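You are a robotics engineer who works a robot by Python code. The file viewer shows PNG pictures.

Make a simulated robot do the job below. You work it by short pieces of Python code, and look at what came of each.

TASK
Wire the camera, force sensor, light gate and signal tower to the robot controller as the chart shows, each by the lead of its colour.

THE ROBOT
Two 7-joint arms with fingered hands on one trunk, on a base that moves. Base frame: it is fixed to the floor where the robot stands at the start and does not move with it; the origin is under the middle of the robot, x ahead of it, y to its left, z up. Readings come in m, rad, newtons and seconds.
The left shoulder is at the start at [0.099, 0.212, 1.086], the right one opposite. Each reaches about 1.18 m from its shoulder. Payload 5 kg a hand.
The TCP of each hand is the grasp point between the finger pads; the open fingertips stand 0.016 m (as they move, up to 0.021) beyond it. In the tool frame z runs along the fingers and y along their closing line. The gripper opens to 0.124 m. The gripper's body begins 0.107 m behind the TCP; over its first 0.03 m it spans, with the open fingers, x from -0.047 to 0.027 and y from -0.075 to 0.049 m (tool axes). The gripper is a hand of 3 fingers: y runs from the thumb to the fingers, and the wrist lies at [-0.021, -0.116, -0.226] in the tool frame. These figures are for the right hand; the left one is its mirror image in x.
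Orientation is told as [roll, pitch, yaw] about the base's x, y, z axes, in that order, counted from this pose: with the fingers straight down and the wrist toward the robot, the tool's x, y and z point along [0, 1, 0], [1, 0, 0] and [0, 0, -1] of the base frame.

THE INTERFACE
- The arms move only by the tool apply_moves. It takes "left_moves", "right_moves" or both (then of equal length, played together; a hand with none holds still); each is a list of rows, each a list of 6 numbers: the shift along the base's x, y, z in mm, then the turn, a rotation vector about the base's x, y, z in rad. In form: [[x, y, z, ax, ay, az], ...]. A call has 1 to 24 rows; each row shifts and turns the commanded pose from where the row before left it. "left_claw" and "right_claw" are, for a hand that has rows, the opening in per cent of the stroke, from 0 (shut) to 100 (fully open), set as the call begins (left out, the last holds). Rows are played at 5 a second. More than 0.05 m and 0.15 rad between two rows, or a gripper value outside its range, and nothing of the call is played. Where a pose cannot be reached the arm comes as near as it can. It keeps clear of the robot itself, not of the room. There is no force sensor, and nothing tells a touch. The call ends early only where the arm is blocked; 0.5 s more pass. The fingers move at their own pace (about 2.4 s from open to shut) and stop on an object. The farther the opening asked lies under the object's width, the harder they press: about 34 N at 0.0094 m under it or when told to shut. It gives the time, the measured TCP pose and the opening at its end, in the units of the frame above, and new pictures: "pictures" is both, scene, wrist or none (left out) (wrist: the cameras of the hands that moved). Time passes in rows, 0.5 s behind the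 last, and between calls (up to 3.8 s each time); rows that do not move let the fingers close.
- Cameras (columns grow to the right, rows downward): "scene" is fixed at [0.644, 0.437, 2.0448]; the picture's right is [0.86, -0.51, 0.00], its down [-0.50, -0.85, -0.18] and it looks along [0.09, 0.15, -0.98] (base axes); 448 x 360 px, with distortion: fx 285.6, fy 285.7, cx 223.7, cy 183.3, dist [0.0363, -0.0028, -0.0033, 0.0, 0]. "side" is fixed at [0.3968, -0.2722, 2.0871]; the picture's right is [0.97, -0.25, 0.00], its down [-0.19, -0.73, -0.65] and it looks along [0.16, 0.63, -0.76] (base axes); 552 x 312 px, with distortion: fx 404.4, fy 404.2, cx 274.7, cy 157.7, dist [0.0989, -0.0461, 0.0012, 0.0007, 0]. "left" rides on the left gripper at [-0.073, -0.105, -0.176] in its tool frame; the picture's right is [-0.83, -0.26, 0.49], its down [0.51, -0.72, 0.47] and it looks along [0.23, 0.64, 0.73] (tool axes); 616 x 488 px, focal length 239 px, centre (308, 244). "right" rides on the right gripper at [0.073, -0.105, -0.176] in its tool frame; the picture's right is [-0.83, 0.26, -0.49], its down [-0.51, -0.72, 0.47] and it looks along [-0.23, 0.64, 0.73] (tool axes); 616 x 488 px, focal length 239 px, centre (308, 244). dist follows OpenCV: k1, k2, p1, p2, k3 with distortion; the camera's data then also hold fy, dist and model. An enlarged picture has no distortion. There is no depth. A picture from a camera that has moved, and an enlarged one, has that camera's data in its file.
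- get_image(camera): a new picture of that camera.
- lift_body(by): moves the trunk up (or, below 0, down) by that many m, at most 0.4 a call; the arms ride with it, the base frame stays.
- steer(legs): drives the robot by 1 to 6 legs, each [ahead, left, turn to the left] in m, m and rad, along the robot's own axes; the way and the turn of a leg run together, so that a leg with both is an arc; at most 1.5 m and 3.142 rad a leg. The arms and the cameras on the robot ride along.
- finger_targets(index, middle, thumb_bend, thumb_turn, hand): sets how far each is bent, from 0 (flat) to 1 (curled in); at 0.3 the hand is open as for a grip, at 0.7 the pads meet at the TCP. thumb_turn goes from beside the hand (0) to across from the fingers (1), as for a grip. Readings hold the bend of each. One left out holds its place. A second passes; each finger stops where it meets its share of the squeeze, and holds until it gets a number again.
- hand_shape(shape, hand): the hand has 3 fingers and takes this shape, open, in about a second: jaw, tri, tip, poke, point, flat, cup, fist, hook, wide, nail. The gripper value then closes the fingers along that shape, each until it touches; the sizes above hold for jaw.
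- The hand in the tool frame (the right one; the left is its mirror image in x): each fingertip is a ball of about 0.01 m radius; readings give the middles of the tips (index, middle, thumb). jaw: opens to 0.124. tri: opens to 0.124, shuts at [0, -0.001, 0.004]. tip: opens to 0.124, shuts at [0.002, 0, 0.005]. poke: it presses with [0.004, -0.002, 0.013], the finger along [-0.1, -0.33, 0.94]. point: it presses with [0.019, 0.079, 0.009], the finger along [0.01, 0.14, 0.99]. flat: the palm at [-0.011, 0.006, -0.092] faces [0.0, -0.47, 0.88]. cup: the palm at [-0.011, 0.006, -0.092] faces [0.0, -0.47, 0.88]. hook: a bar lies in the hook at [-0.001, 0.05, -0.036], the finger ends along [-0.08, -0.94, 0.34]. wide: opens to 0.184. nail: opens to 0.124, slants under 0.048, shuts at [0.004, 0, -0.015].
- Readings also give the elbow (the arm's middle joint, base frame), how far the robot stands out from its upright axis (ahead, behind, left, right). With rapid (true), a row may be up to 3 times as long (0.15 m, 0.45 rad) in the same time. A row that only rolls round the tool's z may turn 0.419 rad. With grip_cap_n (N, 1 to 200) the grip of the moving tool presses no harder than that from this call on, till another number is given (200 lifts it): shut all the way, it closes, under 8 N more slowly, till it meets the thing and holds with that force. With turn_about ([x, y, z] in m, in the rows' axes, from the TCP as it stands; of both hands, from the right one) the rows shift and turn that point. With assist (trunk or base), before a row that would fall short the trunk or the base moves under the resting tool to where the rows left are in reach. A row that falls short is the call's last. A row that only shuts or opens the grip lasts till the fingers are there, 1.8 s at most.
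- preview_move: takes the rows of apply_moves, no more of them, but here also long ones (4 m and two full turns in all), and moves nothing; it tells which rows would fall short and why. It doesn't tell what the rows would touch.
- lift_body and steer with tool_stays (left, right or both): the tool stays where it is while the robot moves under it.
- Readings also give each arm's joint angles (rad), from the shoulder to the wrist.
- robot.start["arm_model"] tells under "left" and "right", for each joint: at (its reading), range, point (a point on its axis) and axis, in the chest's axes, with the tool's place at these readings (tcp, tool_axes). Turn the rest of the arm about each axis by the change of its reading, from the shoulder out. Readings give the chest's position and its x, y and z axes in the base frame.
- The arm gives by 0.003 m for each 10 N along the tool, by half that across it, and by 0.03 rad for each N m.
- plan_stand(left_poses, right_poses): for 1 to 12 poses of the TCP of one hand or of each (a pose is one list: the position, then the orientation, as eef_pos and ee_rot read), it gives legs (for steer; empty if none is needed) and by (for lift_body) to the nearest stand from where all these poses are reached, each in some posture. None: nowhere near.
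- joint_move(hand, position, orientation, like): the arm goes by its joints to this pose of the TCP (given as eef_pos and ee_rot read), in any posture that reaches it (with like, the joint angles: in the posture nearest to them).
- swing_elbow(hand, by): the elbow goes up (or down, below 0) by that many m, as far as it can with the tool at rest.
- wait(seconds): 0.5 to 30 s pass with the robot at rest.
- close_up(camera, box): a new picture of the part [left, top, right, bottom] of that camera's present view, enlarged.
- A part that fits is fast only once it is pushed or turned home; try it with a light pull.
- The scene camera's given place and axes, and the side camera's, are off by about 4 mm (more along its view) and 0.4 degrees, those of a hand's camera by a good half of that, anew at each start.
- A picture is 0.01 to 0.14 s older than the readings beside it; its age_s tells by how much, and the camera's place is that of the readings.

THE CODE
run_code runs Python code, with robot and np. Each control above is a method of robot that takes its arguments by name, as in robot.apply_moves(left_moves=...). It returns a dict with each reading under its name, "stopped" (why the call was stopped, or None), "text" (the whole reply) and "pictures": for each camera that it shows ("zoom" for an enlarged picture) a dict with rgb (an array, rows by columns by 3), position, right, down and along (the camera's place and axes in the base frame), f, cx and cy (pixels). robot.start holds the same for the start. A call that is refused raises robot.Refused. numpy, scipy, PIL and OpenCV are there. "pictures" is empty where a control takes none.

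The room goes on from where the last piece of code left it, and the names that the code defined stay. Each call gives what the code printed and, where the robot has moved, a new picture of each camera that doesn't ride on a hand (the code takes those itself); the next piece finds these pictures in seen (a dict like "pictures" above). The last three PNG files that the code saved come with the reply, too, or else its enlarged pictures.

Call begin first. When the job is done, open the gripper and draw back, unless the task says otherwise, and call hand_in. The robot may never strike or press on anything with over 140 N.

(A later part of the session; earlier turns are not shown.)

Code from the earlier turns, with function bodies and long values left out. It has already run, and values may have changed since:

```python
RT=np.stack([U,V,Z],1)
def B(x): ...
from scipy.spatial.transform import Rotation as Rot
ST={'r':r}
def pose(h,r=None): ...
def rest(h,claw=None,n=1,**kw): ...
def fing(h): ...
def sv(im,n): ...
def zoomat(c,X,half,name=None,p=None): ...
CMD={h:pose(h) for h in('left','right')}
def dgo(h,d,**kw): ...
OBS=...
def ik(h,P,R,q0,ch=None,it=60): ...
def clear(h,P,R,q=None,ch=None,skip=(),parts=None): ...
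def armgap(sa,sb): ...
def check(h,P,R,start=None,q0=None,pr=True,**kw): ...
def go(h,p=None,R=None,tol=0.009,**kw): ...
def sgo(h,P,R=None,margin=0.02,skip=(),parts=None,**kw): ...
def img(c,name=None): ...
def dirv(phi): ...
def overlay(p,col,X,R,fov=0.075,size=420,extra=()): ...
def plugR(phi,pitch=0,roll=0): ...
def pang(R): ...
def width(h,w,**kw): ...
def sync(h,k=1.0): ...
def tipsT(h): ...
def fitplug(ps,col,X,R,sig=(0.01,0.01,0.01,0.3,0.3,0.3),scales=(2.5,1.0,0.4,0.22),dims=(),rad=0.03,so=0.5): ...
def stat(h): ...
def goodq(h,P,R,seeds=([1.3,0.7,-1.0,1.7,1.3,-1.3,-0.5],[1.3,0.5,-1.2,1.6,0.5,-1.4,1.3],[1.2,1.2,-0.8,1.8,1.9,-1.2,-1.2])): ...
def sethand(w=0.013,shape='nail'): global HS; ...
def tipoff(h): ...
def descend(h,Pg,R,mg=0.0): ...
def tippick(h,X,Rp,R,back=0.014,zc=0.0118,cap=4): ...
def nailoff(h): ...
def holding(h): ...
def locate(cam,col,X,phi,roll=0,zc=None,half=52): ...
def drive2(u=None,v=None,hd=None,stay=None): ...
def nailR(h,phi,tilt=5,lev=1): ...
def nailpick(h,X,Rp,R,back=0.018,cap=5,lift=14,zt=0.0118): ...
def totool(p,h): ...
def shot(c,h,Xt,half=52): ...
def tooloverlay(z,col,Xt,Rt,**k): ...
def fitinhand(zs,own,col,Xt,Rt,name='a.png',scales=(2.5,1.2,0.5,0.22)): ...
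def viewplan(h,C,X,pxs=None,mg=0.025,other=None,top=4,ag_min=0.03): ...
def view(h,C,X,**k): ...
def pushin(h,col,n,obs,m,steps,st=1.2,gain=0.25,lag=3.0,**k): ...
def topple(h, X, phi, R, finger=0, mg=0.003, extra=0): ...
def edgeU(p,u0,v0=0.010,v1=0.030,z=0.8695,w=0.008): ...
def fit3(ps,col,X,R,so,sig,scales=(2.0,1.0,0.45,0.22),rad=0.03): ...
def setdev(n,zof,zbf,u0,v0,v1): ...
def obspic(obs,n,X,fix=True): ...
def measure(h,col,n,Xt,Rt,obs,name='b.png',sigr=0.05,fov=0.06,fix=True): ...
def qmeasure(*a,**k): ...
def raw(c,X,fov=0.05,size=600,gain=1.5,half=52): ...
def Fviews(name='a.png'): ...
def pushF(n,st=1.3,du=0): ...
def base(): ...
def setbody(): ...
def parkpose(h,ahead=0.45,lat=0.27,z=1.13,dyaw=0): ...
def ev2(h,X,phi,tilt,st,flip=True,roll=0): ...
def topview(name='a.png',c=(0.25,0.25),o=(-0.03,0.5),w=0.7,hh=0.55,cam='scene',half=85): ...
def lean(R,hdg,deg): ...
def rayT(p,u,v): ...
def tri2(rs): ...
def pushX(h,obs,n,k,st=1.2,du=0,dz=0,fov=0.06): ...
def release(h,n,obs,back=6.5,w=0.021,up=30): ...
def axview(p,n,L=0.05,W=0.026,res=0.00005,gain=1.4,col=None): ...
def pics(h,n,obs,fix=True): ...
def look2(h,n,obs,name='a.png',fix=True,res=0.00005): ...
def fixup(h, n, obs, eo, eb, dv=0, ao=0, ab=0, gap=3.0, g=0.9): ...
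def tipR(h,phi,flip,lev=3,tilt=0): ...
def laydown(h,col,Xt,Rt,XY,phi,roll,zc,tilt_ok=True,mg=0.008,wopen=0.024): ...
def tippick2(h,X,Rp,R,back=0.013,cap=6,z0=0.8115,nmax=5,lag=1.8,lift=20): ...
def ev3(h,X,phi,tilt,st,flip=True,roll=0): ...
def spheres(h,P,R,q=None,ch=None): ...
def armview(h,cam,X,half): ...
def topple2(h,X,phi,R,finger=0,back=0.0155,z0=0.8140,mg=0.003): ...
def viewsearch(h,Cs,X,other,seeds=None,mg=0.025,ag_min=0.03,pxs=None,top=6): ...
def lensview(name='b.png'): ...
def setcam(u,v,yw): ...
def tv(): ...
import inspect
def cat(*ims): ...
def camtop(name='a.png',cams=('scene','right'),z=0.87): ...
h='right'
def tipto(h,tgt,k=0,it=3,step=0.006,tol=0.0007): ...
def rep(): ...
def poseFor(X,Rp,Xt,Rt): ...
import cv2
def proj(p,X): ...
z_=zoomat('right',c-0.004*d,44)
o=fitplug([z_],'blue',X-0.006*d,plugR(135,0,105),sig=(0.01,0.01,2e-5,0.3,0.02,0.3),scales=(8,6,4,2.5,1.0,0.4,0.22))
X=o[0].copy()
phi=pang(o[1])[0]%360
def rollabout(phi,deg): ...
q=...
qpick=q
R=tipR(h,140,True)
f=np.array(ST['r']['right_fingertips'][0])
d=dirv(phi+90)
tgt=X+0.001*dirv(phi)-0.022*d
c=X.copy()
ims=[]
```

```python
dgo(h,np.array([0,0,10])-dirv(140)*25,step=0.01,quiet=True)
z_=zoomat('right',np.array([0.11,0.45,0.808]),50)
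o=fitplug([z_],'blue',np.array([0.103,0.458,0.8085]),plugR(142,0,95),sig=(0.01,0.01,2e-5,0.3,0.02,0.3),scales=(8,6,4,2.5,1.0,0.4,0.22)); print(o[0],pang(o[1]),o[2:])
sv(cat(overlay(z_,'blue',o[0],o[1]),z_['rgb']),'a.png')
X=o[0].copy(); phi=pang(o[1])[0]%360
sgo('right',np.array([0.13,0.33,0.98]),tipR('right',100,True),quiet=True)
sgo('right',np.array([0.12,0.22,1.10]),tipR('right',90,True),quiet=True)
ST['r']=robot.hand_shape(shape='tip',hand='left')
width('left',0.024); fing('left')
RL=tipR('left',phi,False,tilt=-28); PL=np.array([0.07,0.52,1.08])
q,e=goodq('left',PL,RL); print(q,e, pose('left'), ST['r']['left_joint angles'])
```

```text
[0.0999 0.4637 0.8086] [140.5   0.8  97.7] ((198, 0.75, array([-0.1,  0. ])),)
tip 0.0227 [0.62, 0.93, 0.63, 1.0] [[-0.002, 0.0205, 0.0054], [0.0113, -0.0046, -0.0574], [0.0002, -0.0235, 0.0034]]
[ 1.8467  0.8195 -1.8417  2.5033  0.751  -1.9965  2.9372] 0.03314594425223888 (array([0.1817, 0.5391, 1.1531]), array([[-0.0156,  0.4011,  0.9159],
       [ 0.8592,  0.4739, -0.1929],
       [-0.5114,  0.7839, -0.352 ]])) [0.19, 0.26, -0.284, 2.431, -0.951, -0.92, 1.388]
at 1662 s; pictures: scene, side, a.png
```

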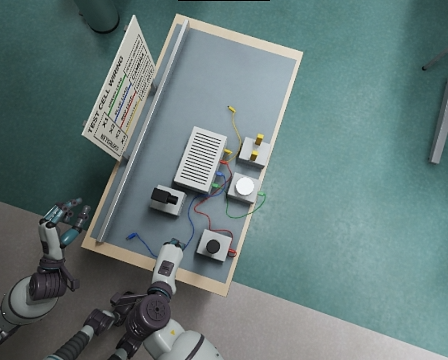

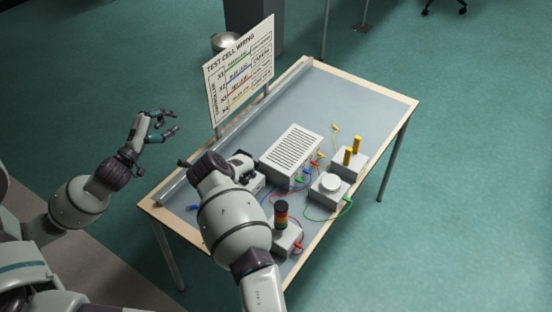

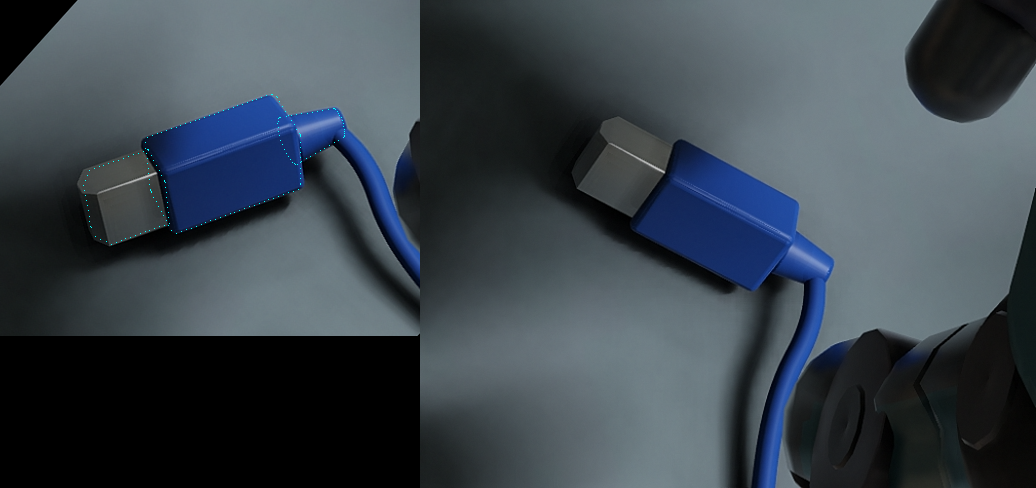

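```python
sethand(0.022,'tip')
r=robot.swing_elbow(hand='left',by=0.2); ST['r']=r; sync('left'); print(r['left_joint angles'],r['stopped'])
ph,rl=100,-70; Xh=np.array([0.115,0.43,0.95])
RL=rollabout(ph,rl)@tipR('left',ph,False,tilt=-30); PL=Xh-0.004*dirv(ph)-RL@tipoff('left')
print(check('left',PL+[0,0.02,0.08],RL))
sgo('left',PL+[0,0.02,0.08],RL)
sgo('left',PL,RL)
RR_=rollabout(ph,rl+90)@tipR('right',ph,True,tilt=10); PR=Xh-0.019*dirv(ph)-RR_@tipoff('right')
PRa=PR-0.05*RR_[:,2]-0.03*dirv(ph)
print(check('right',PRa,RR_))
```

```text
[0.792, 0.92, -1.059, 2.431, -0.873, -1.628, 1.937] None
check left (0.123, 'rail', 'fore') ikerr 0.0000 arms (0.177, 'cam', 'cam') q [ 0.73  0.89 -1.36  2.24 -1.36 -1.36  1.94]
((0.123, 'rail', 'fore'), np.float64(1.5610544630701806e-05), array([ 0.7279,  0.8911, -1.358 ,  2.241 , -1.3634, -1.3598,  1.9378]), (0.177, 'cam', 'cam'))
left at [0.1138 0.4476 1.0315] err mm [ 1.2 -1.   0.2] rot deg [-0.03 -0.06  0.15] w 0.0231 q [ 0.72  0.88 -1.35  2.24 -1.36 -1.36  1.94]
left at [0.1127 0.4277 0.9514] err mm [ 0.1 -0.9  0.1] rot deg [-0.09 -0.01  0.04] w 0.0231 q [ 0.69  0.8  -1.4   2.06 -1.46 -1.38  2.04]
check right (0.072, 'camhead', 'mid') ikerr 0.0000 arms (0.037, 'tips', 'idx1') q [ 1.67  0.6  -1.58  1.92  1.2  -1.19  1.04]
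((0.072, 'camhead', 'mid'), np.float64(3.0711181929264597e-06), array([ 1.6668,  0.5956, -1.5806,  1.9187,  1.1983, -1.195 ,  1.039 ]), (0.037, 'tips', 'idx1'))
at 1668 s; pictures: scene, side
```

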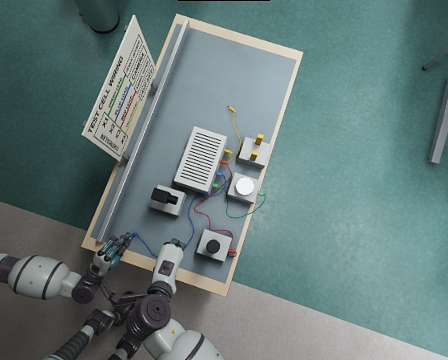

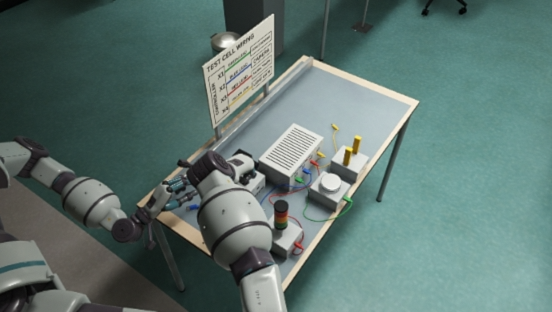

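```python
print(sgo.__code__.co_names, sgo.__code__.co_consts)
width('left',0.012); width('right',0.026)
sgo('right',PRa,RR_)
def prev(h,pts):
    rows=[]; p0=CMD[h][0]
    for p in pts:
        rows.append(list((RT@(p-p0))*1000)+[0,0,0]); p0=p
    return robot.preview_move(**{h+'_moves':rows})['text']
print(prev('right',[PR-0.03*dirv(ph),PR-0.02*dirv(ph),PR-0.01*dirv(ph),PR-0.005*dirv(ph),PR]))
sv(cat(img('left')['rgb'],img('right')['rgb']),'a.png')
```

```text
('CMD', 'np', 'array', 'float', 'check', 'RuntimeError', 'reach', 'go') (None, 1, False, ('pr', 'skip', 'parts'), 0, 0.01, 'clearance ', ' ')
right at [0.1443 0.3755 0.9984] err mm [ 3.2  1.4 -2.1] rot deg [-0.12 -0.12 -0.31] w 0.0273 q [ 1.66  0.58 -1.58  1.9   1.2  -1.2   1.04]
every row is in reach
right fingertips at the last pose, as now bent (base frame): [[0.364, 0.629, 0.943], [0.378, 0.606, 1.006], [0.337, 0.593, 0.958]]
at 1673 s; pictures: scene, side, a.png
```

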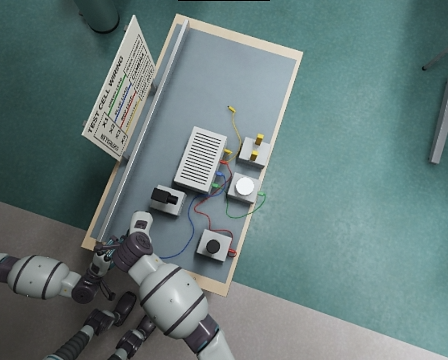

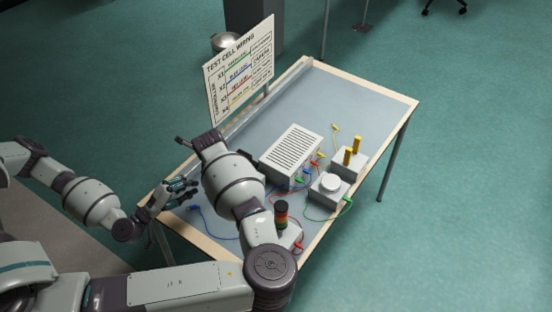

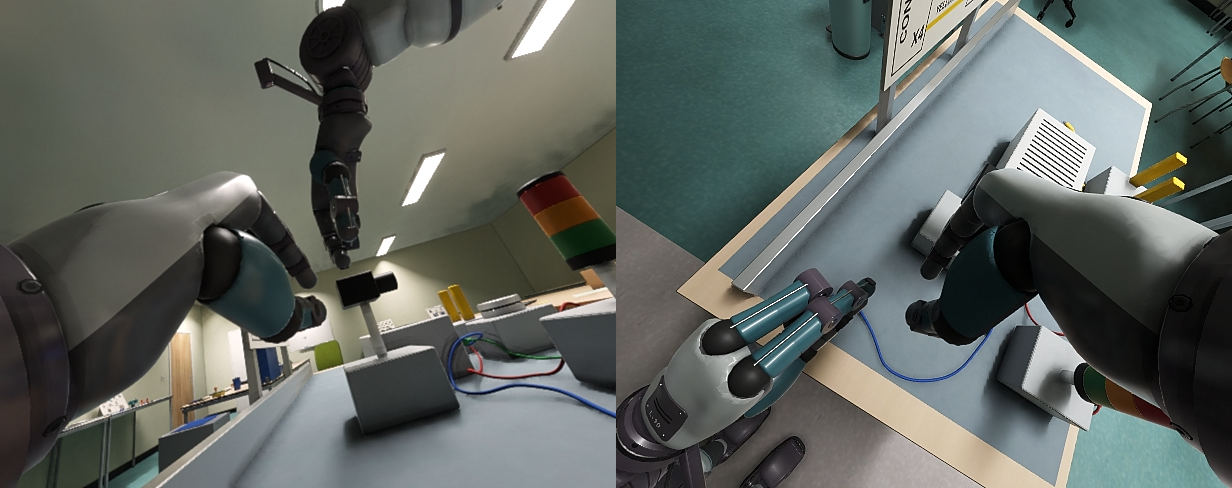

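```python
go('right',PR-0.03*dirv(ph),RR_,step=0.01)
go('right',PR-0.008*dirv(ph),RR_,step=0.005)
def tipsview(Xc,name='a.png',half=50,extra=None):
    ims=[]
    for cam in ['left','right']:
        z1=zoomat(cam,Xc,half); im=np.ascontiguousarray(np.clip(z1['rgb']*1.6,0,255).astype(np.uint8))
        for hh,colr in [('left',(255,255,0)),('right',(0,255,0))]:
            for t in tipsT(hh):
                uv=proj(z1,B(t)); zc=(B(t)-z1['position'])@z1['along']
                cv2.circle(im,tuple(int(a) for a in uv),int(z1['f']*0.01/zc),colr,1); cv2.circle(im,tuple(int(a) for a in uv),3,colr,-1)
        ims.append(im)
    sv(cat(*ims),name)
tipsview(Xh-0.012*dirv(ph))
print(tipsT('left'),tipsT('right'))
```

```text
right at [0.129  0.3809 0.955 ] err mm [3.6 0.7 1.6] rot deg [-0.12 -0.12 -0.42] w 0.0273 q [ 1.6   0.59 -1.61  1.92  1.11 -1.17  1.08]
right at [0.1231 0.4051 0.955 ] err mm [1.6 3.2 1.6] rot deg [-0.12 -0.12 -0.31] w 0.0273 q [ 1.61  0.55 -1.62  1.93  1.09 -1.18  1.13]
[[0.1204 0.4257 0.9659]
 [0.1111 0.4269 0.9344]] [[0.143  0.4109 0.9436]
 [0.0989 0.4024 0.9588]]
at 1676 s; pictures: scene, side, a.png
```

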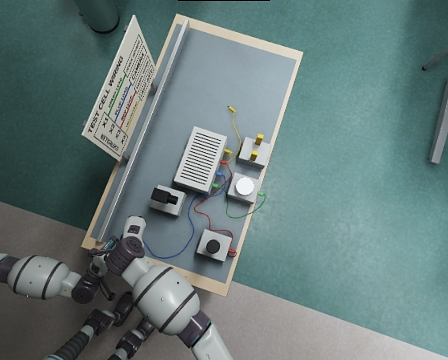

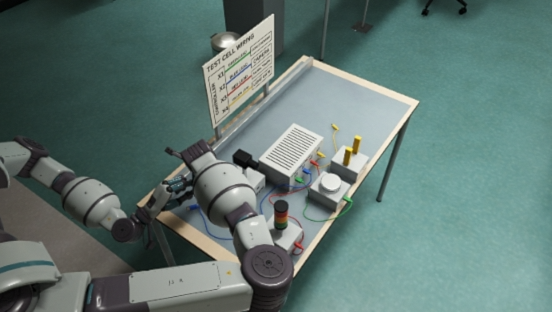

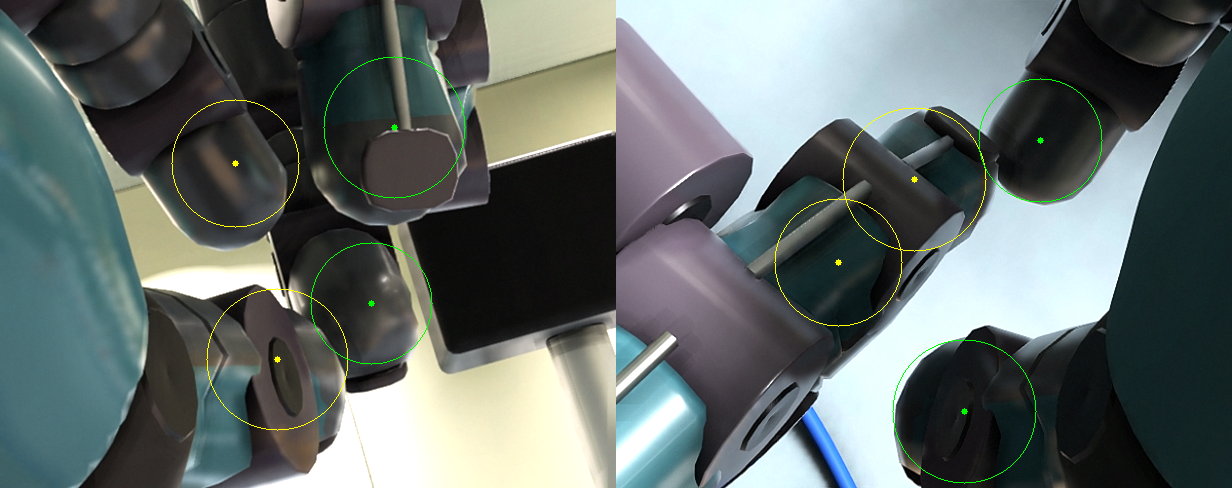

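```python
go('right',PR-0.04*dirv(ph),RR_,step=0.01)
go('right',PRa,RR_,step=0.02)
sgo('right',np.array([0.17,0.25,1.07]),tipR('right',95,True,tilt=5),quiet=True)
h='left'
width(h,0.025); sethand(0.025,'tip')
RLp=tipR('left',phi,False,tilt=-28)
Ph=X+0.015*dirv(phi); Ph[2]=0.865
Pm=np.array([0.10,0.45,0.93])
print(check(h,Pm,RLp)); sgo(h,Pm,RLp,quiet=True)
sgo(h,Ph,RLp,margin=0.01)
z_=zoomat('left',X-0.012*dirv(phi),50)
o=fitplug([z_],'blue',X,plugR(phi,0,97),sig=(0.01,0.01,2e-5,0.3,0.02,0.3),scales=(8,6,4,2.5,1.0,0.4,0.22)); print(o[0],pang(o[1]),o[2:])
sv(cat(overlay(z_,'blue',o[0],o[1]),z_['rgb']),'a.png')
```

```text
right at [0.1289 0.3723 0.9549] err mm [1.8 2.  1.5] rot deg [-0.02 -0.04 -0.34] w 0.0273 q [ 1.6   0.6  -1.61  1.92  1.12 -1.16  1.06]
right at [0.1439 0.3788 1.0012] err mm [2.8 4.6 0.7] rot deg [-0.09  0.   -0.32] w 0.0273 q [ 1.67  0.59 -1.57  1.92  1.19 -1.21  1.05]
check left (0.0952, 'rail', 'mid') ikerr 0.0000 arms (0.115, 'cam', 'cam') q [ 0.48  0.38 -0.74  2.3  -0.42 -1.95  1.83]
((0.0952, 'rail', 'mid'), np.float64(3.371424585327988e-05), array([ 0.4767,  0.3822, -0.737 ,  2.2963, -0.4166, -1.9548,  1.833 ]), (0.115, 'cam', 'cam'))
left at [0.0888 0.4716 0.8685] err mm [ 0.4 -1.6  3.5] rot deg [ 0.09  0.05 -0.17] w 0.0241 q [ 0.23  0.28 -0.56  2.25 -0.56 -1.7   1.71]
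[0.0974 0.4639 0.8087] [140.3   0.3 100.1] ((188, 0.68, array([-0., -0.])),)
at 1685 s; pictures: scene, side, a.png
```

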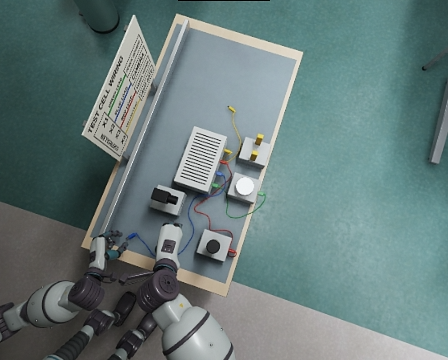

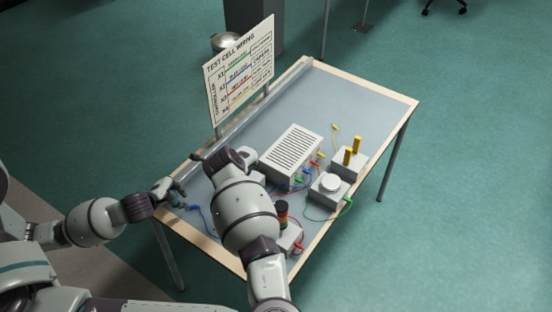

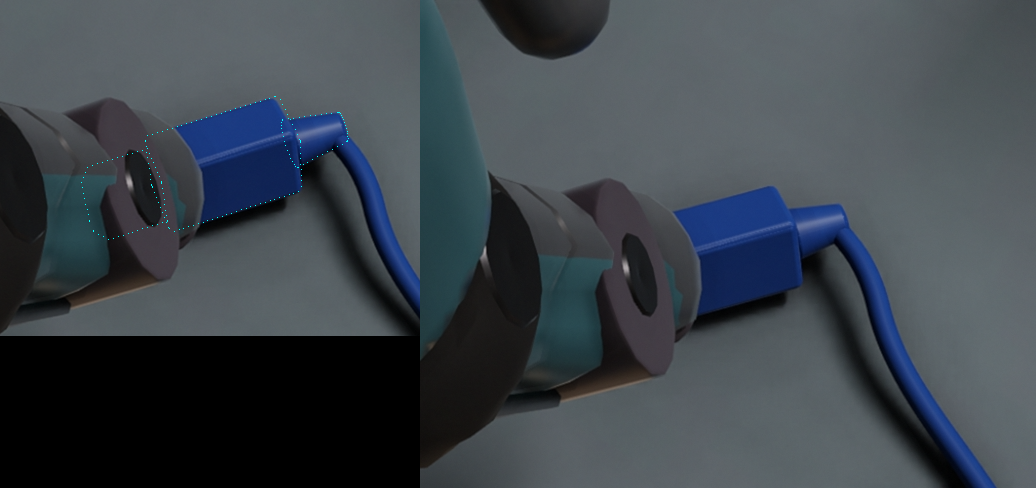

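```python
X=o[0].copy(); phi=pang(o[1])[0]%360
RLp=tipR('left',phi,False,tilt=-28)
pin=X-0.005*dirv(phi); pin[2]=0.8115
Pg=pin-RLp@tipoff(h)
print(check(h,Pg,RLp,skip=('table',)), check(h,Pg,RLp,parts={'fore','wrist','palm','cam'}))
descend(h,Pg+[0,0,0.008],RLp,mg=0.003)
def tipmid(h): return tipsT(h).mean(0)
for i in range(3):
    e=(pin-tipmid(h))*1000; e[2]=max(e[2],-3.5)
    dgo(h,e,step=0.002,quiet=True); print(np.round((tipmid(h)-pin)*1000,1),tipsT(h)[:,2],np.round((pose(h)[0]-CMD[h][0])*1000,1))
sv(cat(raw('left',X-0.008*dirv(phi),fov=0.08,size=600),raw('right',X-0.008*dirv(phi),fov=0.08,size=600,half=30)),'a.png')
```

```text
check left (0.0229, 'rail', 'mid') ikerr 0.0000 arms (0.166, 'cam', 'thumb1') q [ 0.21  0.27 -0.58  2.14 -0.57 -1.6   1.79]
check left (-0.0008, 'table', 'tips') ikerr 0.0000 arms (0.166, 'cam', 'thumb1') q [ 0.21  0.27 -0.58  2.14 -0.57 -1.6   1.79]
((0.0229, 'rail', 'mid'), np.float64(2.1853760328122273e-06), array([ 0.2105,  0.2736, -0.5766,  2.1361, -0.5727, -1.5987,  1.7903]), (0.166, 'cam', 'thumb1')) ((-0.0008, 'table', 'tips'), np.float64(2.1853760328122273e-06), array([ 0.2105,  0.2736, -0.5766,  2.1361, -0.5727, -1.5987,  1.7903]), (0.166, 'cam', 'thumb1'))
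clear at grip (0.0261, 'rail', 'mid')
check left (0.0236, 'rail', 'mid') ikerr 0.0000 arms (0.165, 'cam', 'thumb1') q [ 0.22  0.27 -0.58  2.15 -0.57 -1.61  1.78]
left at [0.1006 0.4656 0.8228] err mm [1.4 2.8 0.3] rot deg [0.09 0.05 0.03] w 0.0241 q [ 0.21  0.27 -0.57  2.15 -0.57 -1.61  1.78]
[-0.4 -1.   4. ] [0.8165 0.8146] [1.  1.7 0.2]
[-0.7  1.2  3.4] [0.8154 0.8145] [-0.1  2.8  2.6]
[-0.9  0.1  3.1] [0.8151 0.8142] [-1.4  2.7  6. ]
at 1690 s; pictures: scene, side, a.png
```

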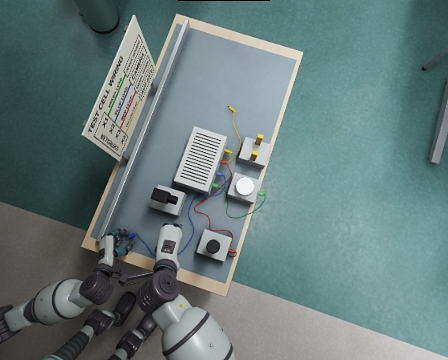

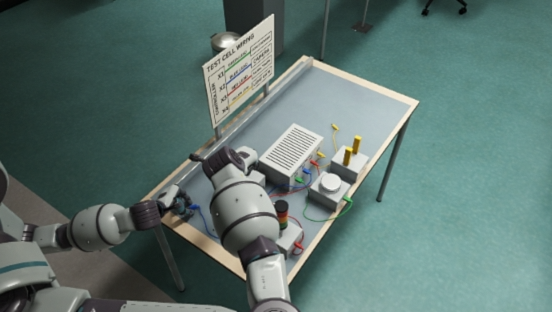

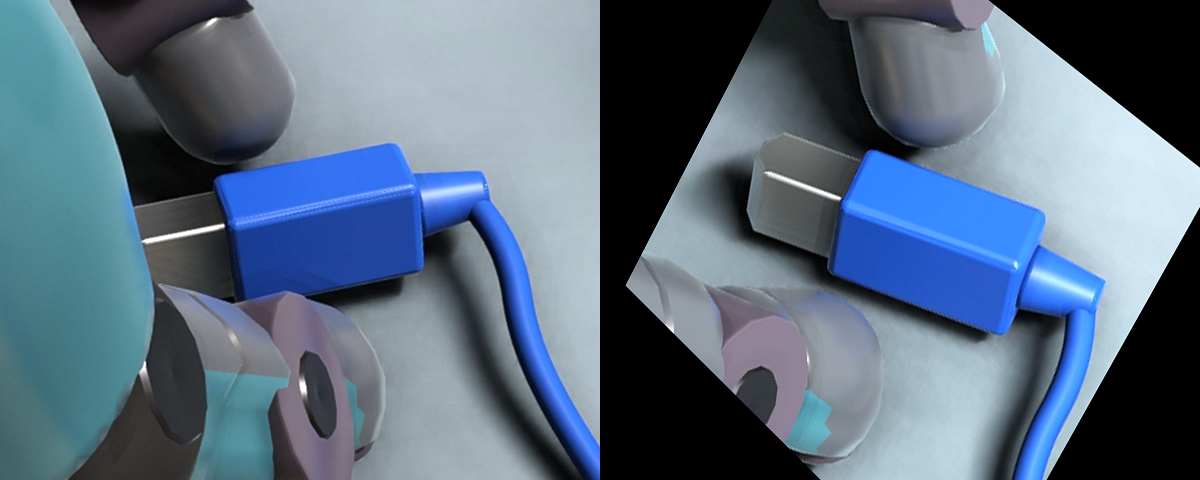

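```python
dgo(h,np.array([0,0,4.0])-dirv(phi)*1.0,step=0.002,quiet=True); print(tipsT(h)[:,2],np.round((pose(h)[0]-CMD[h][0])*1000,1))
rest(h,0,n=3,grip_cap_n=6); fing(h); print(tipsT(h))
a=[raw('left',X-0.008*dirv(phi),fov=0.07,size=450),raw('right',X-0.008*dirv(phi),fov=0.07,size=450,half=30)]
dgo(h,[0,0,12],step=0.004,quiet=True); fing(h)
Xc=X-0.008*dirv(phi)+[0,0,0.01]
a+=[raw('left',Xc,fov=0.07,size=450),raw('right',Xc,fov=0.07,size=450,half=30)]
sv(cat(*a),'a.png')
```

```text
[0.815  0.8137] [-1.7  2.4  1.8]
tip 0.0062 [0.68, 0.99, 0.67, 1.0] [[-0.0025, 0.0109, 0.0054], [0.0114, -0.0051, -0.0679], [-0.0009, -0.0171, 0.0039]]
[[0.1114 0.4668 0.8154]
 [0.0919 0.4467 0.8145]]
tip 0.007 [0.67, 0.98, 0.67, 1.0] [[-0.0023, 0.0117, 0.0054], [0.0122, -0.0041, -0.0657], [0.0008, -0.0169, 0.0042]]
at 1694 s; pictures: scene, side, a.png
```

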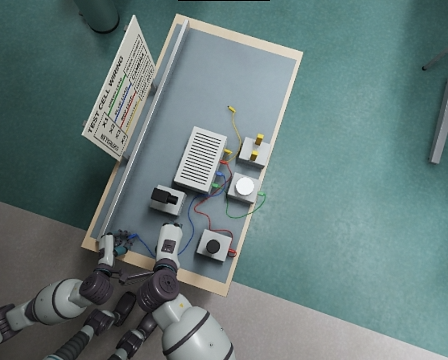

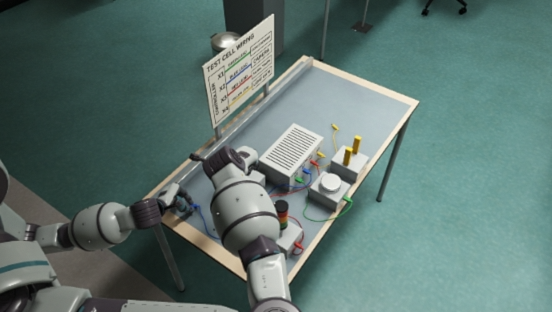

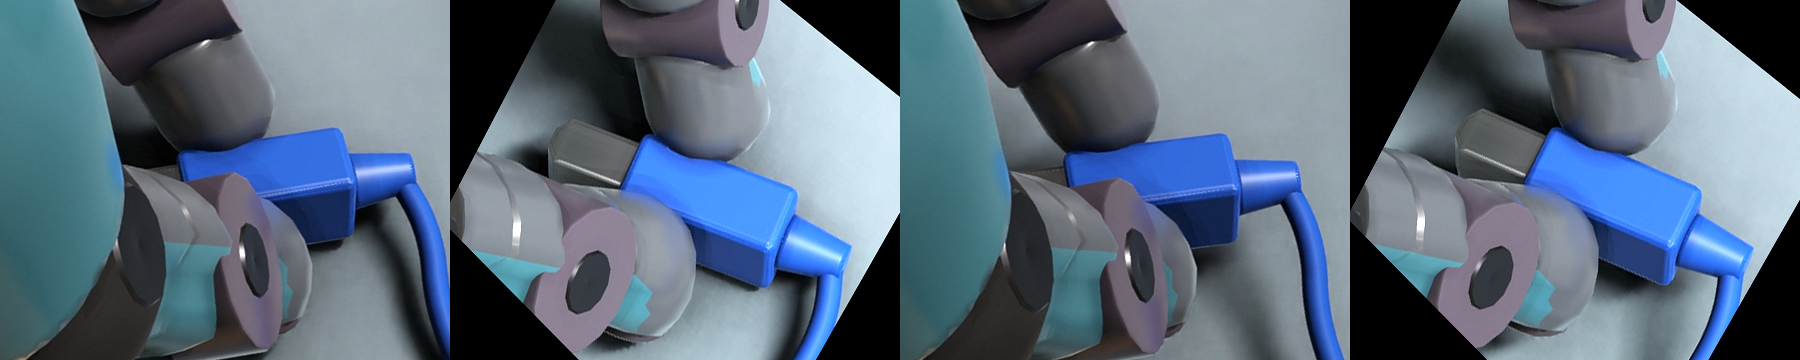

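```python
def inhand(h,Xt,Rt,cams=('left','right'),name='a.png',halfs={'left':50,'right':40}):
    P,Rm=pose(h); Xg=P+Rm@Xt; Rg=Rm@Rt
    zs=[zoomat(c,Xg-0.012*Rg[:,0],halfs[c]) for c in cams]
    o=fitplug(zs,'blue',Xg,Rg,sig=(0.004,0.004,0.004,0.2,0.2,0.2),scales=(4,2.5,1.0,0.4,0.22))
    Xt2=Rm.T@(o[0]-P); Rt2=Rm.T@o[1]
    tm=tipsT(h); 
    print('plug',o[0],pang(o[1]),o[2][:2],'tips in plug frame mm',np.round((tm-o[0])@o[1]*1000,1).tolist())
    sv(cat(*[overlay(z,'blue',o[0],o[1]) for z in zs]),name)
    return Xt2,Rt2,o
P,Rm=pose(h); Xg=X.copy(); Xg[2]=0.8079+0.0105
XtL=Rm.T@(Xg-P); RtL=Rm.T@plugR(phi,0,90)
XtL,RtL,o=inhand(h,XtL,RtL,name='b.png')
rest(h,0,grip_cap_n=8)
P,R=poseFor(np.array([0.105,0.455,0.85]),rollabout(125,-25)@plugR(125,0,90),XtL,RtL)
dgo(h,[0,0,15],step=0.006,quiet=True)
sgo(h,P,R,margin=0.01,step=0.006)
fing(h)
XtL,RtL,o=inhand(h,XtL,RtL)
```

```text
plug [0.0978 0.463  0.8146] [136.9  -1.2  94.5] (390, 0.64) tips in plug frame mm [[-6.5, 10.3, 13.1], [-4.9, 6.2, -15.4]]
left at [0.1041 0.4496 0.8612] err mm [ 1.4 -0.5 -0.5] rot deg [-0.09 -0.15 -0.33] w 0.0065 q [ 0.26  0.4  -0.83  2.11 -1.   -1.51  1.75]
tip 0.0065 [0.67, 0.98, 0.67, 1.0] [[-0.0023, 0.0117, 0.0054], [0.0122, -0.0041, -0.0657], [-0.0009, -0.0167, 0.0038]]
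plug [0.1046 0.4537 0.8513] [126.2  -1.7  67.7] (464, 0.58) tips in plug frame mm [[-7.5, 8.4, 13.4], [-6.3, 4.1, -14.7]]
at 1697 s; pictures: scene, side, b.png, a.png
```

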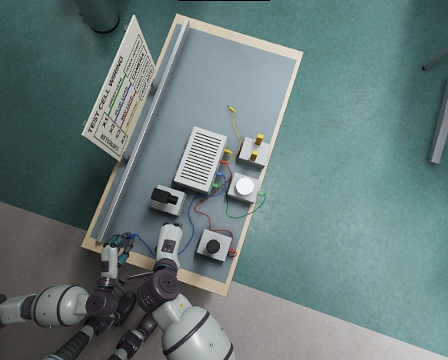

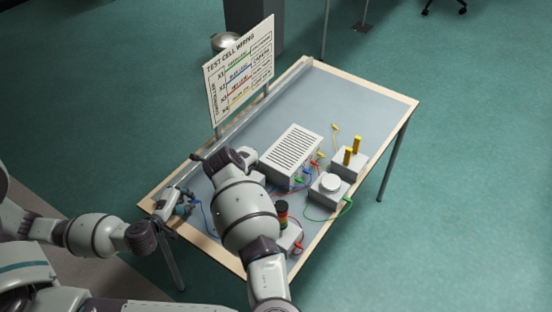

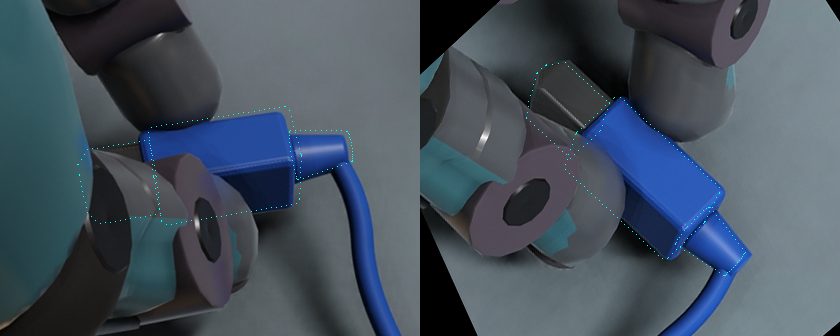

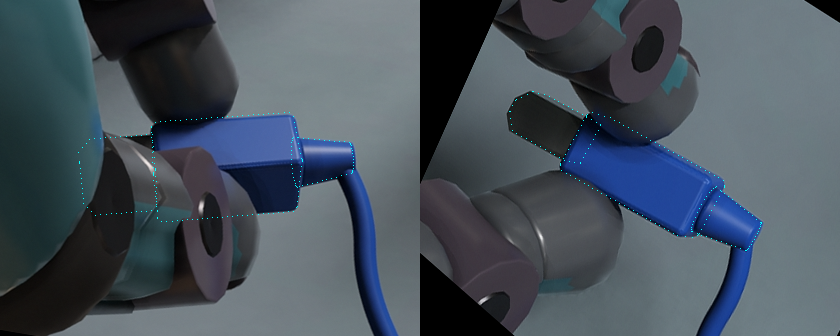

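```python
for XX,ph_,rl_ in [((0.11,0.445,0.875),112,45),((0.115,0.435,0.895),100,22)]:
    P,R=poseFor(np.array(XX),plugR(ph_,0,rl_),XtL,RtL)
    print(check(h,P,R))
    sgo(h,P,R,margin=0.012,step=0.006)
    fing(h)
    XtL,RtL,o=inhand(h,XtL,RtL,name='a.png' if rl_==22 else 'b.png')
```

```text
check left (0.0406, 'table', 'tips') ikerr 0.0000 arms (0.216, 'idx2', 'tips') q [ 0.31  0.55 -0.98  2.04 -1.33 -1.33  1.84]
((0.0406, 'table', 'tips'), np.float64(7.95242078151824e-06), array([ 0.3095,  0.5486, -0.978 ,  2.0417, -1.3279, -1.3282,  1.8417]), (0.216, 'idx2', 'tips'))
left at [0.1056 0.4412 0.8818] err mm [ 0.2  1.7 -1.2] rot deg [-0.12 -0.03 -0.19] w 0.0065 q [ 0.3   0.56 -0.97  2.04 -1.33 -1.32  1.85]
tip 0.0065 [0.67, 0.98, 0.67, 1.0] [[-0.0023, 0.0117, 0.0054], [0.0122, -0.0041, -0.0657], [-0.0009, -0.0167, 0.0038]]
plug [0.11   0.4444 0.8754] [113.5   3.3  50. ] (341, 0.58) tips in plug frame mm [[-4.8, 8.0, 12.6], [-4.5, 1.2, -15.1]]
check left (0.0355, 'table', 'palm') ikerr 0.0001 arms (0.209, 'idx1', 'tips') q [ 0.41  0.65 -1.11  1.82 -1.87 -1.29  2.24]
((0.0355, 'table', 'palm'), np.float64(5.1870138735948866e-05), array([ 0.4098,  0.6537, -1.1069,  1.8174, -1.8655, -1.293 ,  2.2356]), (0.209, 'idx1', 'tips'))
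left at [0.109  0.4343 0.8983] err mm [1.4 1.5 0.1] rot deg [-0.01  0.26 -0.48] w 0.0068 q [ 0.42  0.66 -1.12  1.82 -1.86 -1.3   2.24]
tip 0.0068 [0.66, 0.98, 0.66, 1.0] [[-0.003, 0.0129, 0.0061], [0.0122, -0.0041, -0.0657], [-0.001, -0.0154, 0.0029]]
plug [0.1172 0.4375 0.8941] [96.8 -0.4 16.8] (331, 0.38) tips in plug frame mm [[-6.9, 7.6, 15.2], [-5.3, 4.7, -13.2]]
at 1700 s; pictures: scene, side, b.png, a.png
```

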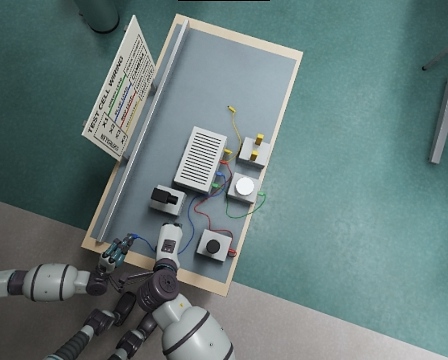

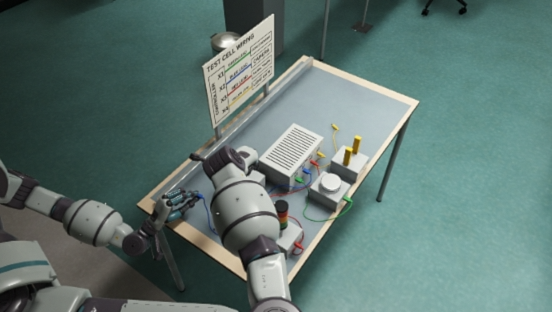

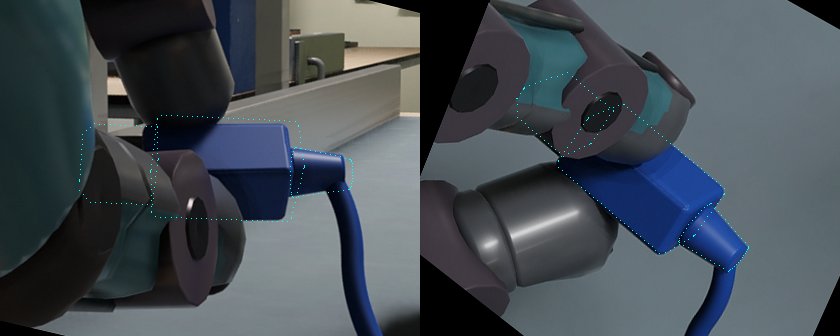

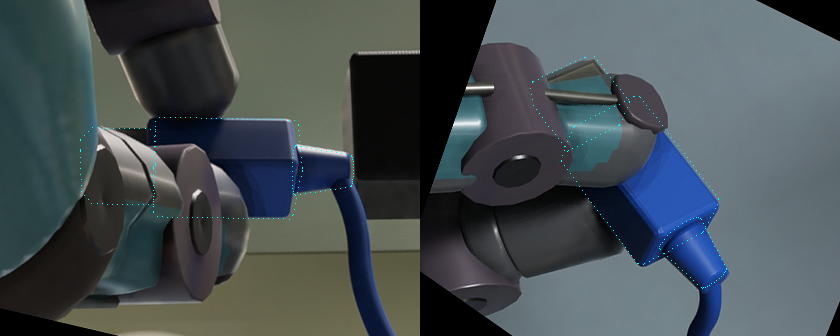

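```python
Xp=np.array([0.1165,0.4365,0.8945]); Rp=plugR(98.5,0,20)
RR_=rollabout(98.5,20)@tipR('right',98.5,True,tilt=11)
width('right',0.029); fing('right')
def rgrip(back,dy=0,dz=0): return Xp+Rp@np.array([-back,dy,dz])-RR_@tipoff('right')
sgo('right',rgrip(0.07,0,0.06),RR_,margin=0.015,quiet=True)
go('right',rgrip(0.05),RR_,step=0.012)
for i in range(2):
    e=(Xp+Rp@np.array([-0.042,0,0])-tipmid('right'))*1000
    dgo('right',e,step=0.004,quiet=True)
print(np.round((tipsT('right')-Xp)@Rp*1000,1))
def dual(Xc,name='a.png',half=50,gain=1.5):
    ims=[]
    for cam in ['left','right']:
        z1=zoomat(cam,Xc,half); ims.append(z1)
    return ims
zs=dual(Xp-0.025*Rp[:,0])
sv(cat(*[overlay(z,'blue',Xp,Rp,fov=0.11,size=750) for z in zs]),'a.png')
```

```text
tip 0.0292 [0.6, 0.93, 0.61, 1.0] [[0.002, 0.0241, 0.0054], [-0.0141, -0.0039, -0.0559], [0.0006, -0.0255, 0.004]]
right at [0.1292 0.386  0.8988] err mm [3.5 0.7 0.9] rot deg [-0.    0.02 -0.4 ] w 0.0292 q [ 1.55  0.57 -1.65  1.88  1.04 -1.1   1.12]
[[-41.4 -24.2  -1.3]
 [-42.7  25.4  -2.7]]
at 1706 s; pictures: scene, side, a.png
```

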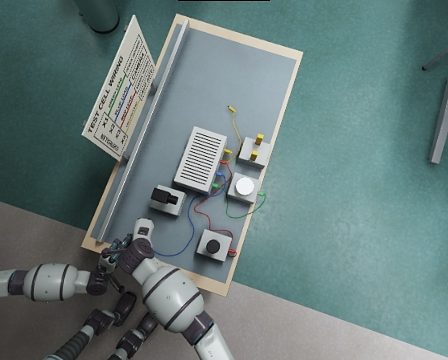

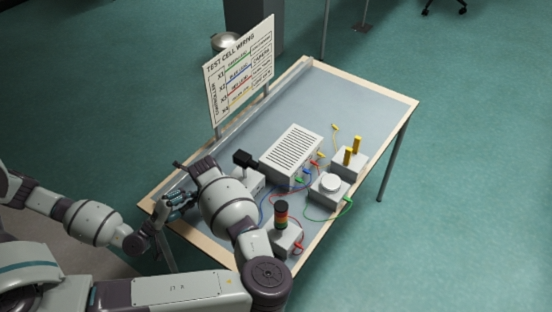

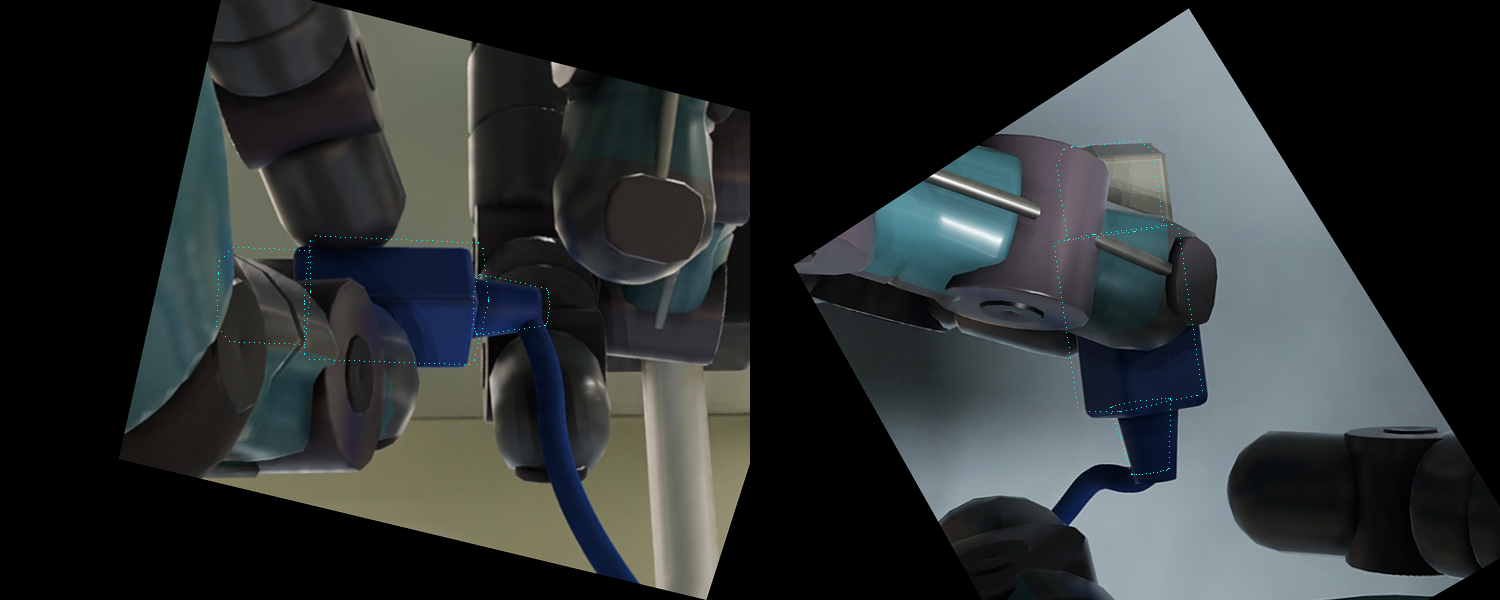

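```python
width('right',0.023); fing('right')
def rto(x,y,z,it=2):
    for i in range(it):
        e=(Xp+Rp@np.array([x,y,z])/1000-tipmid('right'))*1000
        if np.linalg.norm(e)<0.6: break
        dgo('right',e,step=0.002,quiet=True)
    print(np.round((tipsT('right')-Xp)@Rp*1000,1).tolist())
rto(-32,-0.5,-1.3,1); rto(-24,-0.5,-1.3,2)
zs=dual(Xp-0.018*Rp[:,0])
sv(cat(*[overlay(z,'blue',Xp,Rp,fov=0.08,size=750) for z in zs]),'a.png')
```

```text
tip 0.0228 [0.62, 0.93, 0.62, 1.0] [[0.0018, 0.0209, 0.0047], [-0.0126, -0.0038, -0.0574], [0.0009, -0.0215, 0.0038]]
[[-30.8, -23.3, -0.0], [-31.5, 19.1, -1.5]]
[[-24.4, -23.2, 0.2], [-25.2, 19.2, -1.3]]
at 1710 s; pictures: scene, side, a.png
```

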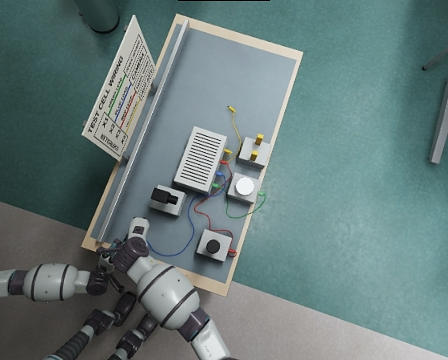

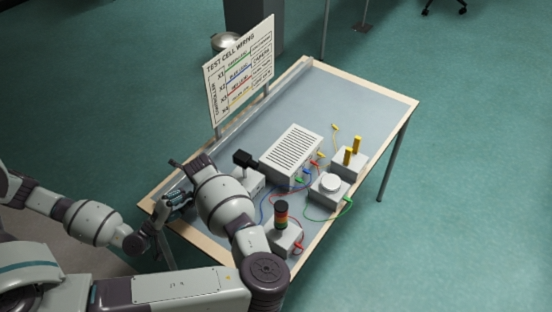

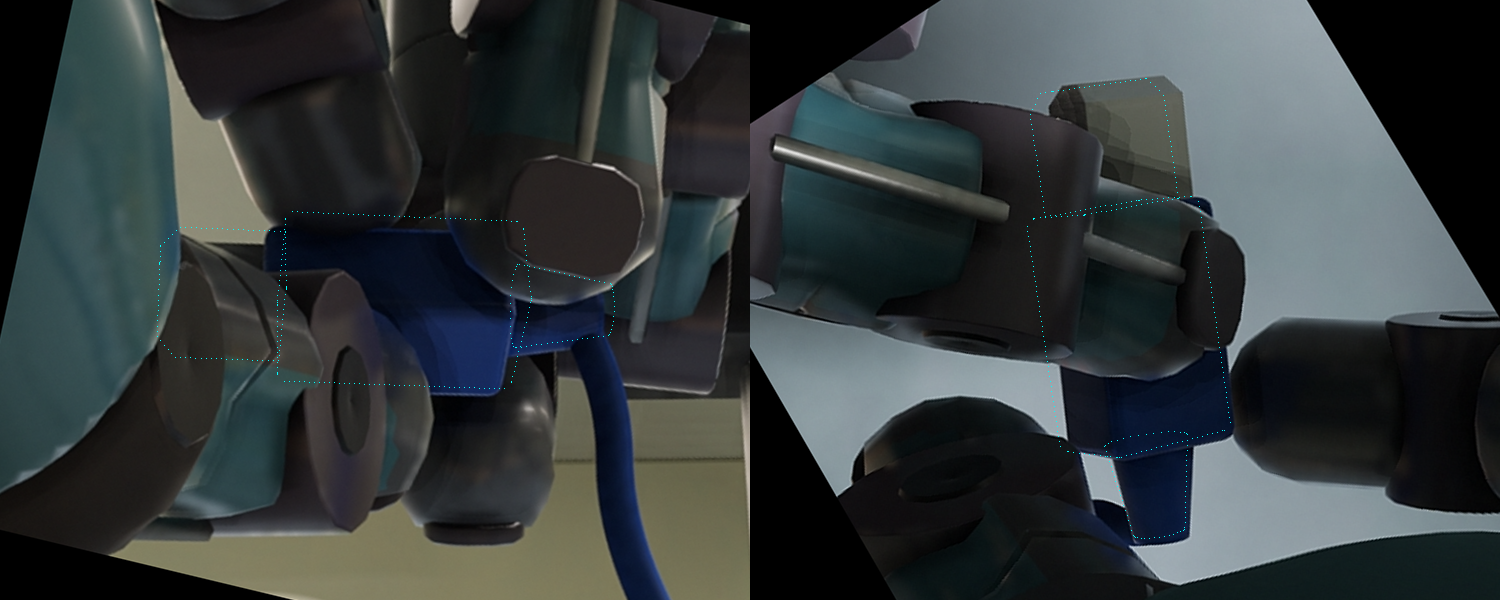

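```python
rto(-20,-0.8,-1.3,3)
zs=dual(Xp-0.018*Rp[:,0])
a=[overlay(z,'blue',Xp,Rp,fov=0.07,size=600) for z in zs]
sv(cat(*a),'a.png'); fing('left')
```

```text
[[-19.4, -21.8, -0.8], [-20.2, 20.6, -2.3]]
tip 0.0061 [0.67, 0.98, 0.67, 1.0] [[-0.003, 0.0113, 0.0067], [0.0122, -0.0041, -0.0657], [-0.0013, -0.0173, 0.0038]]
at 1711 s; pictures: scene, side, a.png
```

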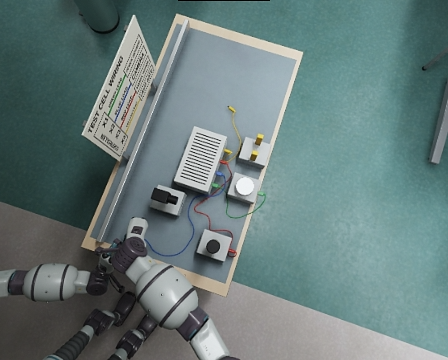

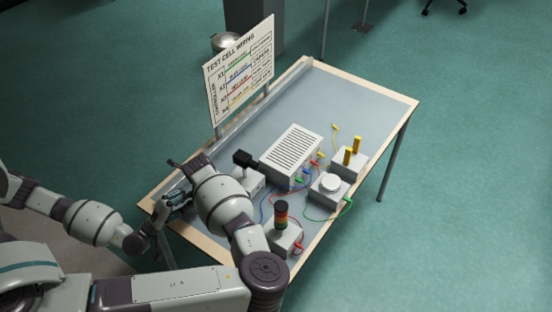

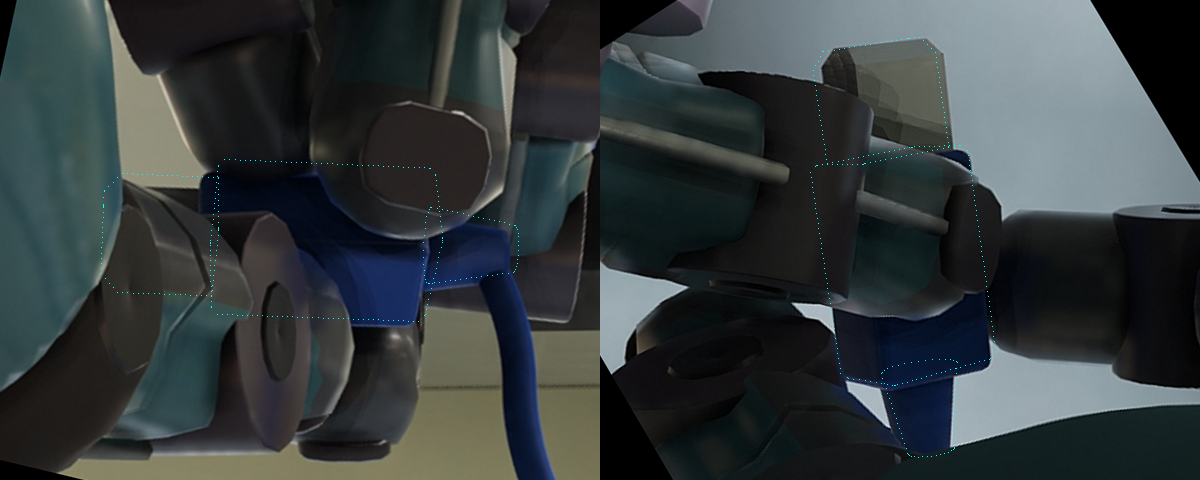

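```python
dgo('right',Rp[:,2]*0.7,step=0.002,quiet=True)
rest('right',0,n=3,grip_cap_n=7); fing('right'); fing('left')
print(np.round((tipsT('right')-Xp)@Rp*1000,1).tolist())
zs=dual(Xp-0.018*Rp[:,0])
sv(cat(*[overlay(z,'blue',Xp,Rp,fov=0.07,size=600) for z in zs]),'a.png')
```

```text
tip 0.0144 [0.65, 0.99, 0.66, 1.0] [[0.0027, 0.0167, 0.0043], [-0.0116, -0.0038, -0.0676], [0.0, -0.0153, 0.0038]]
tip 0.0057 [0.67, 0.98, 0.67, 1.0] [[-0.003, 0.0113, 0.0067], [0.0122, -0.0041, -0.0657], [-0.0014, -0.0162, 0.0043]]
[[-18.2, -16.2, 0.0], [-20.7, 15.8, -1.7]]
at 1713 s; pictures: scene, side, a.png
```

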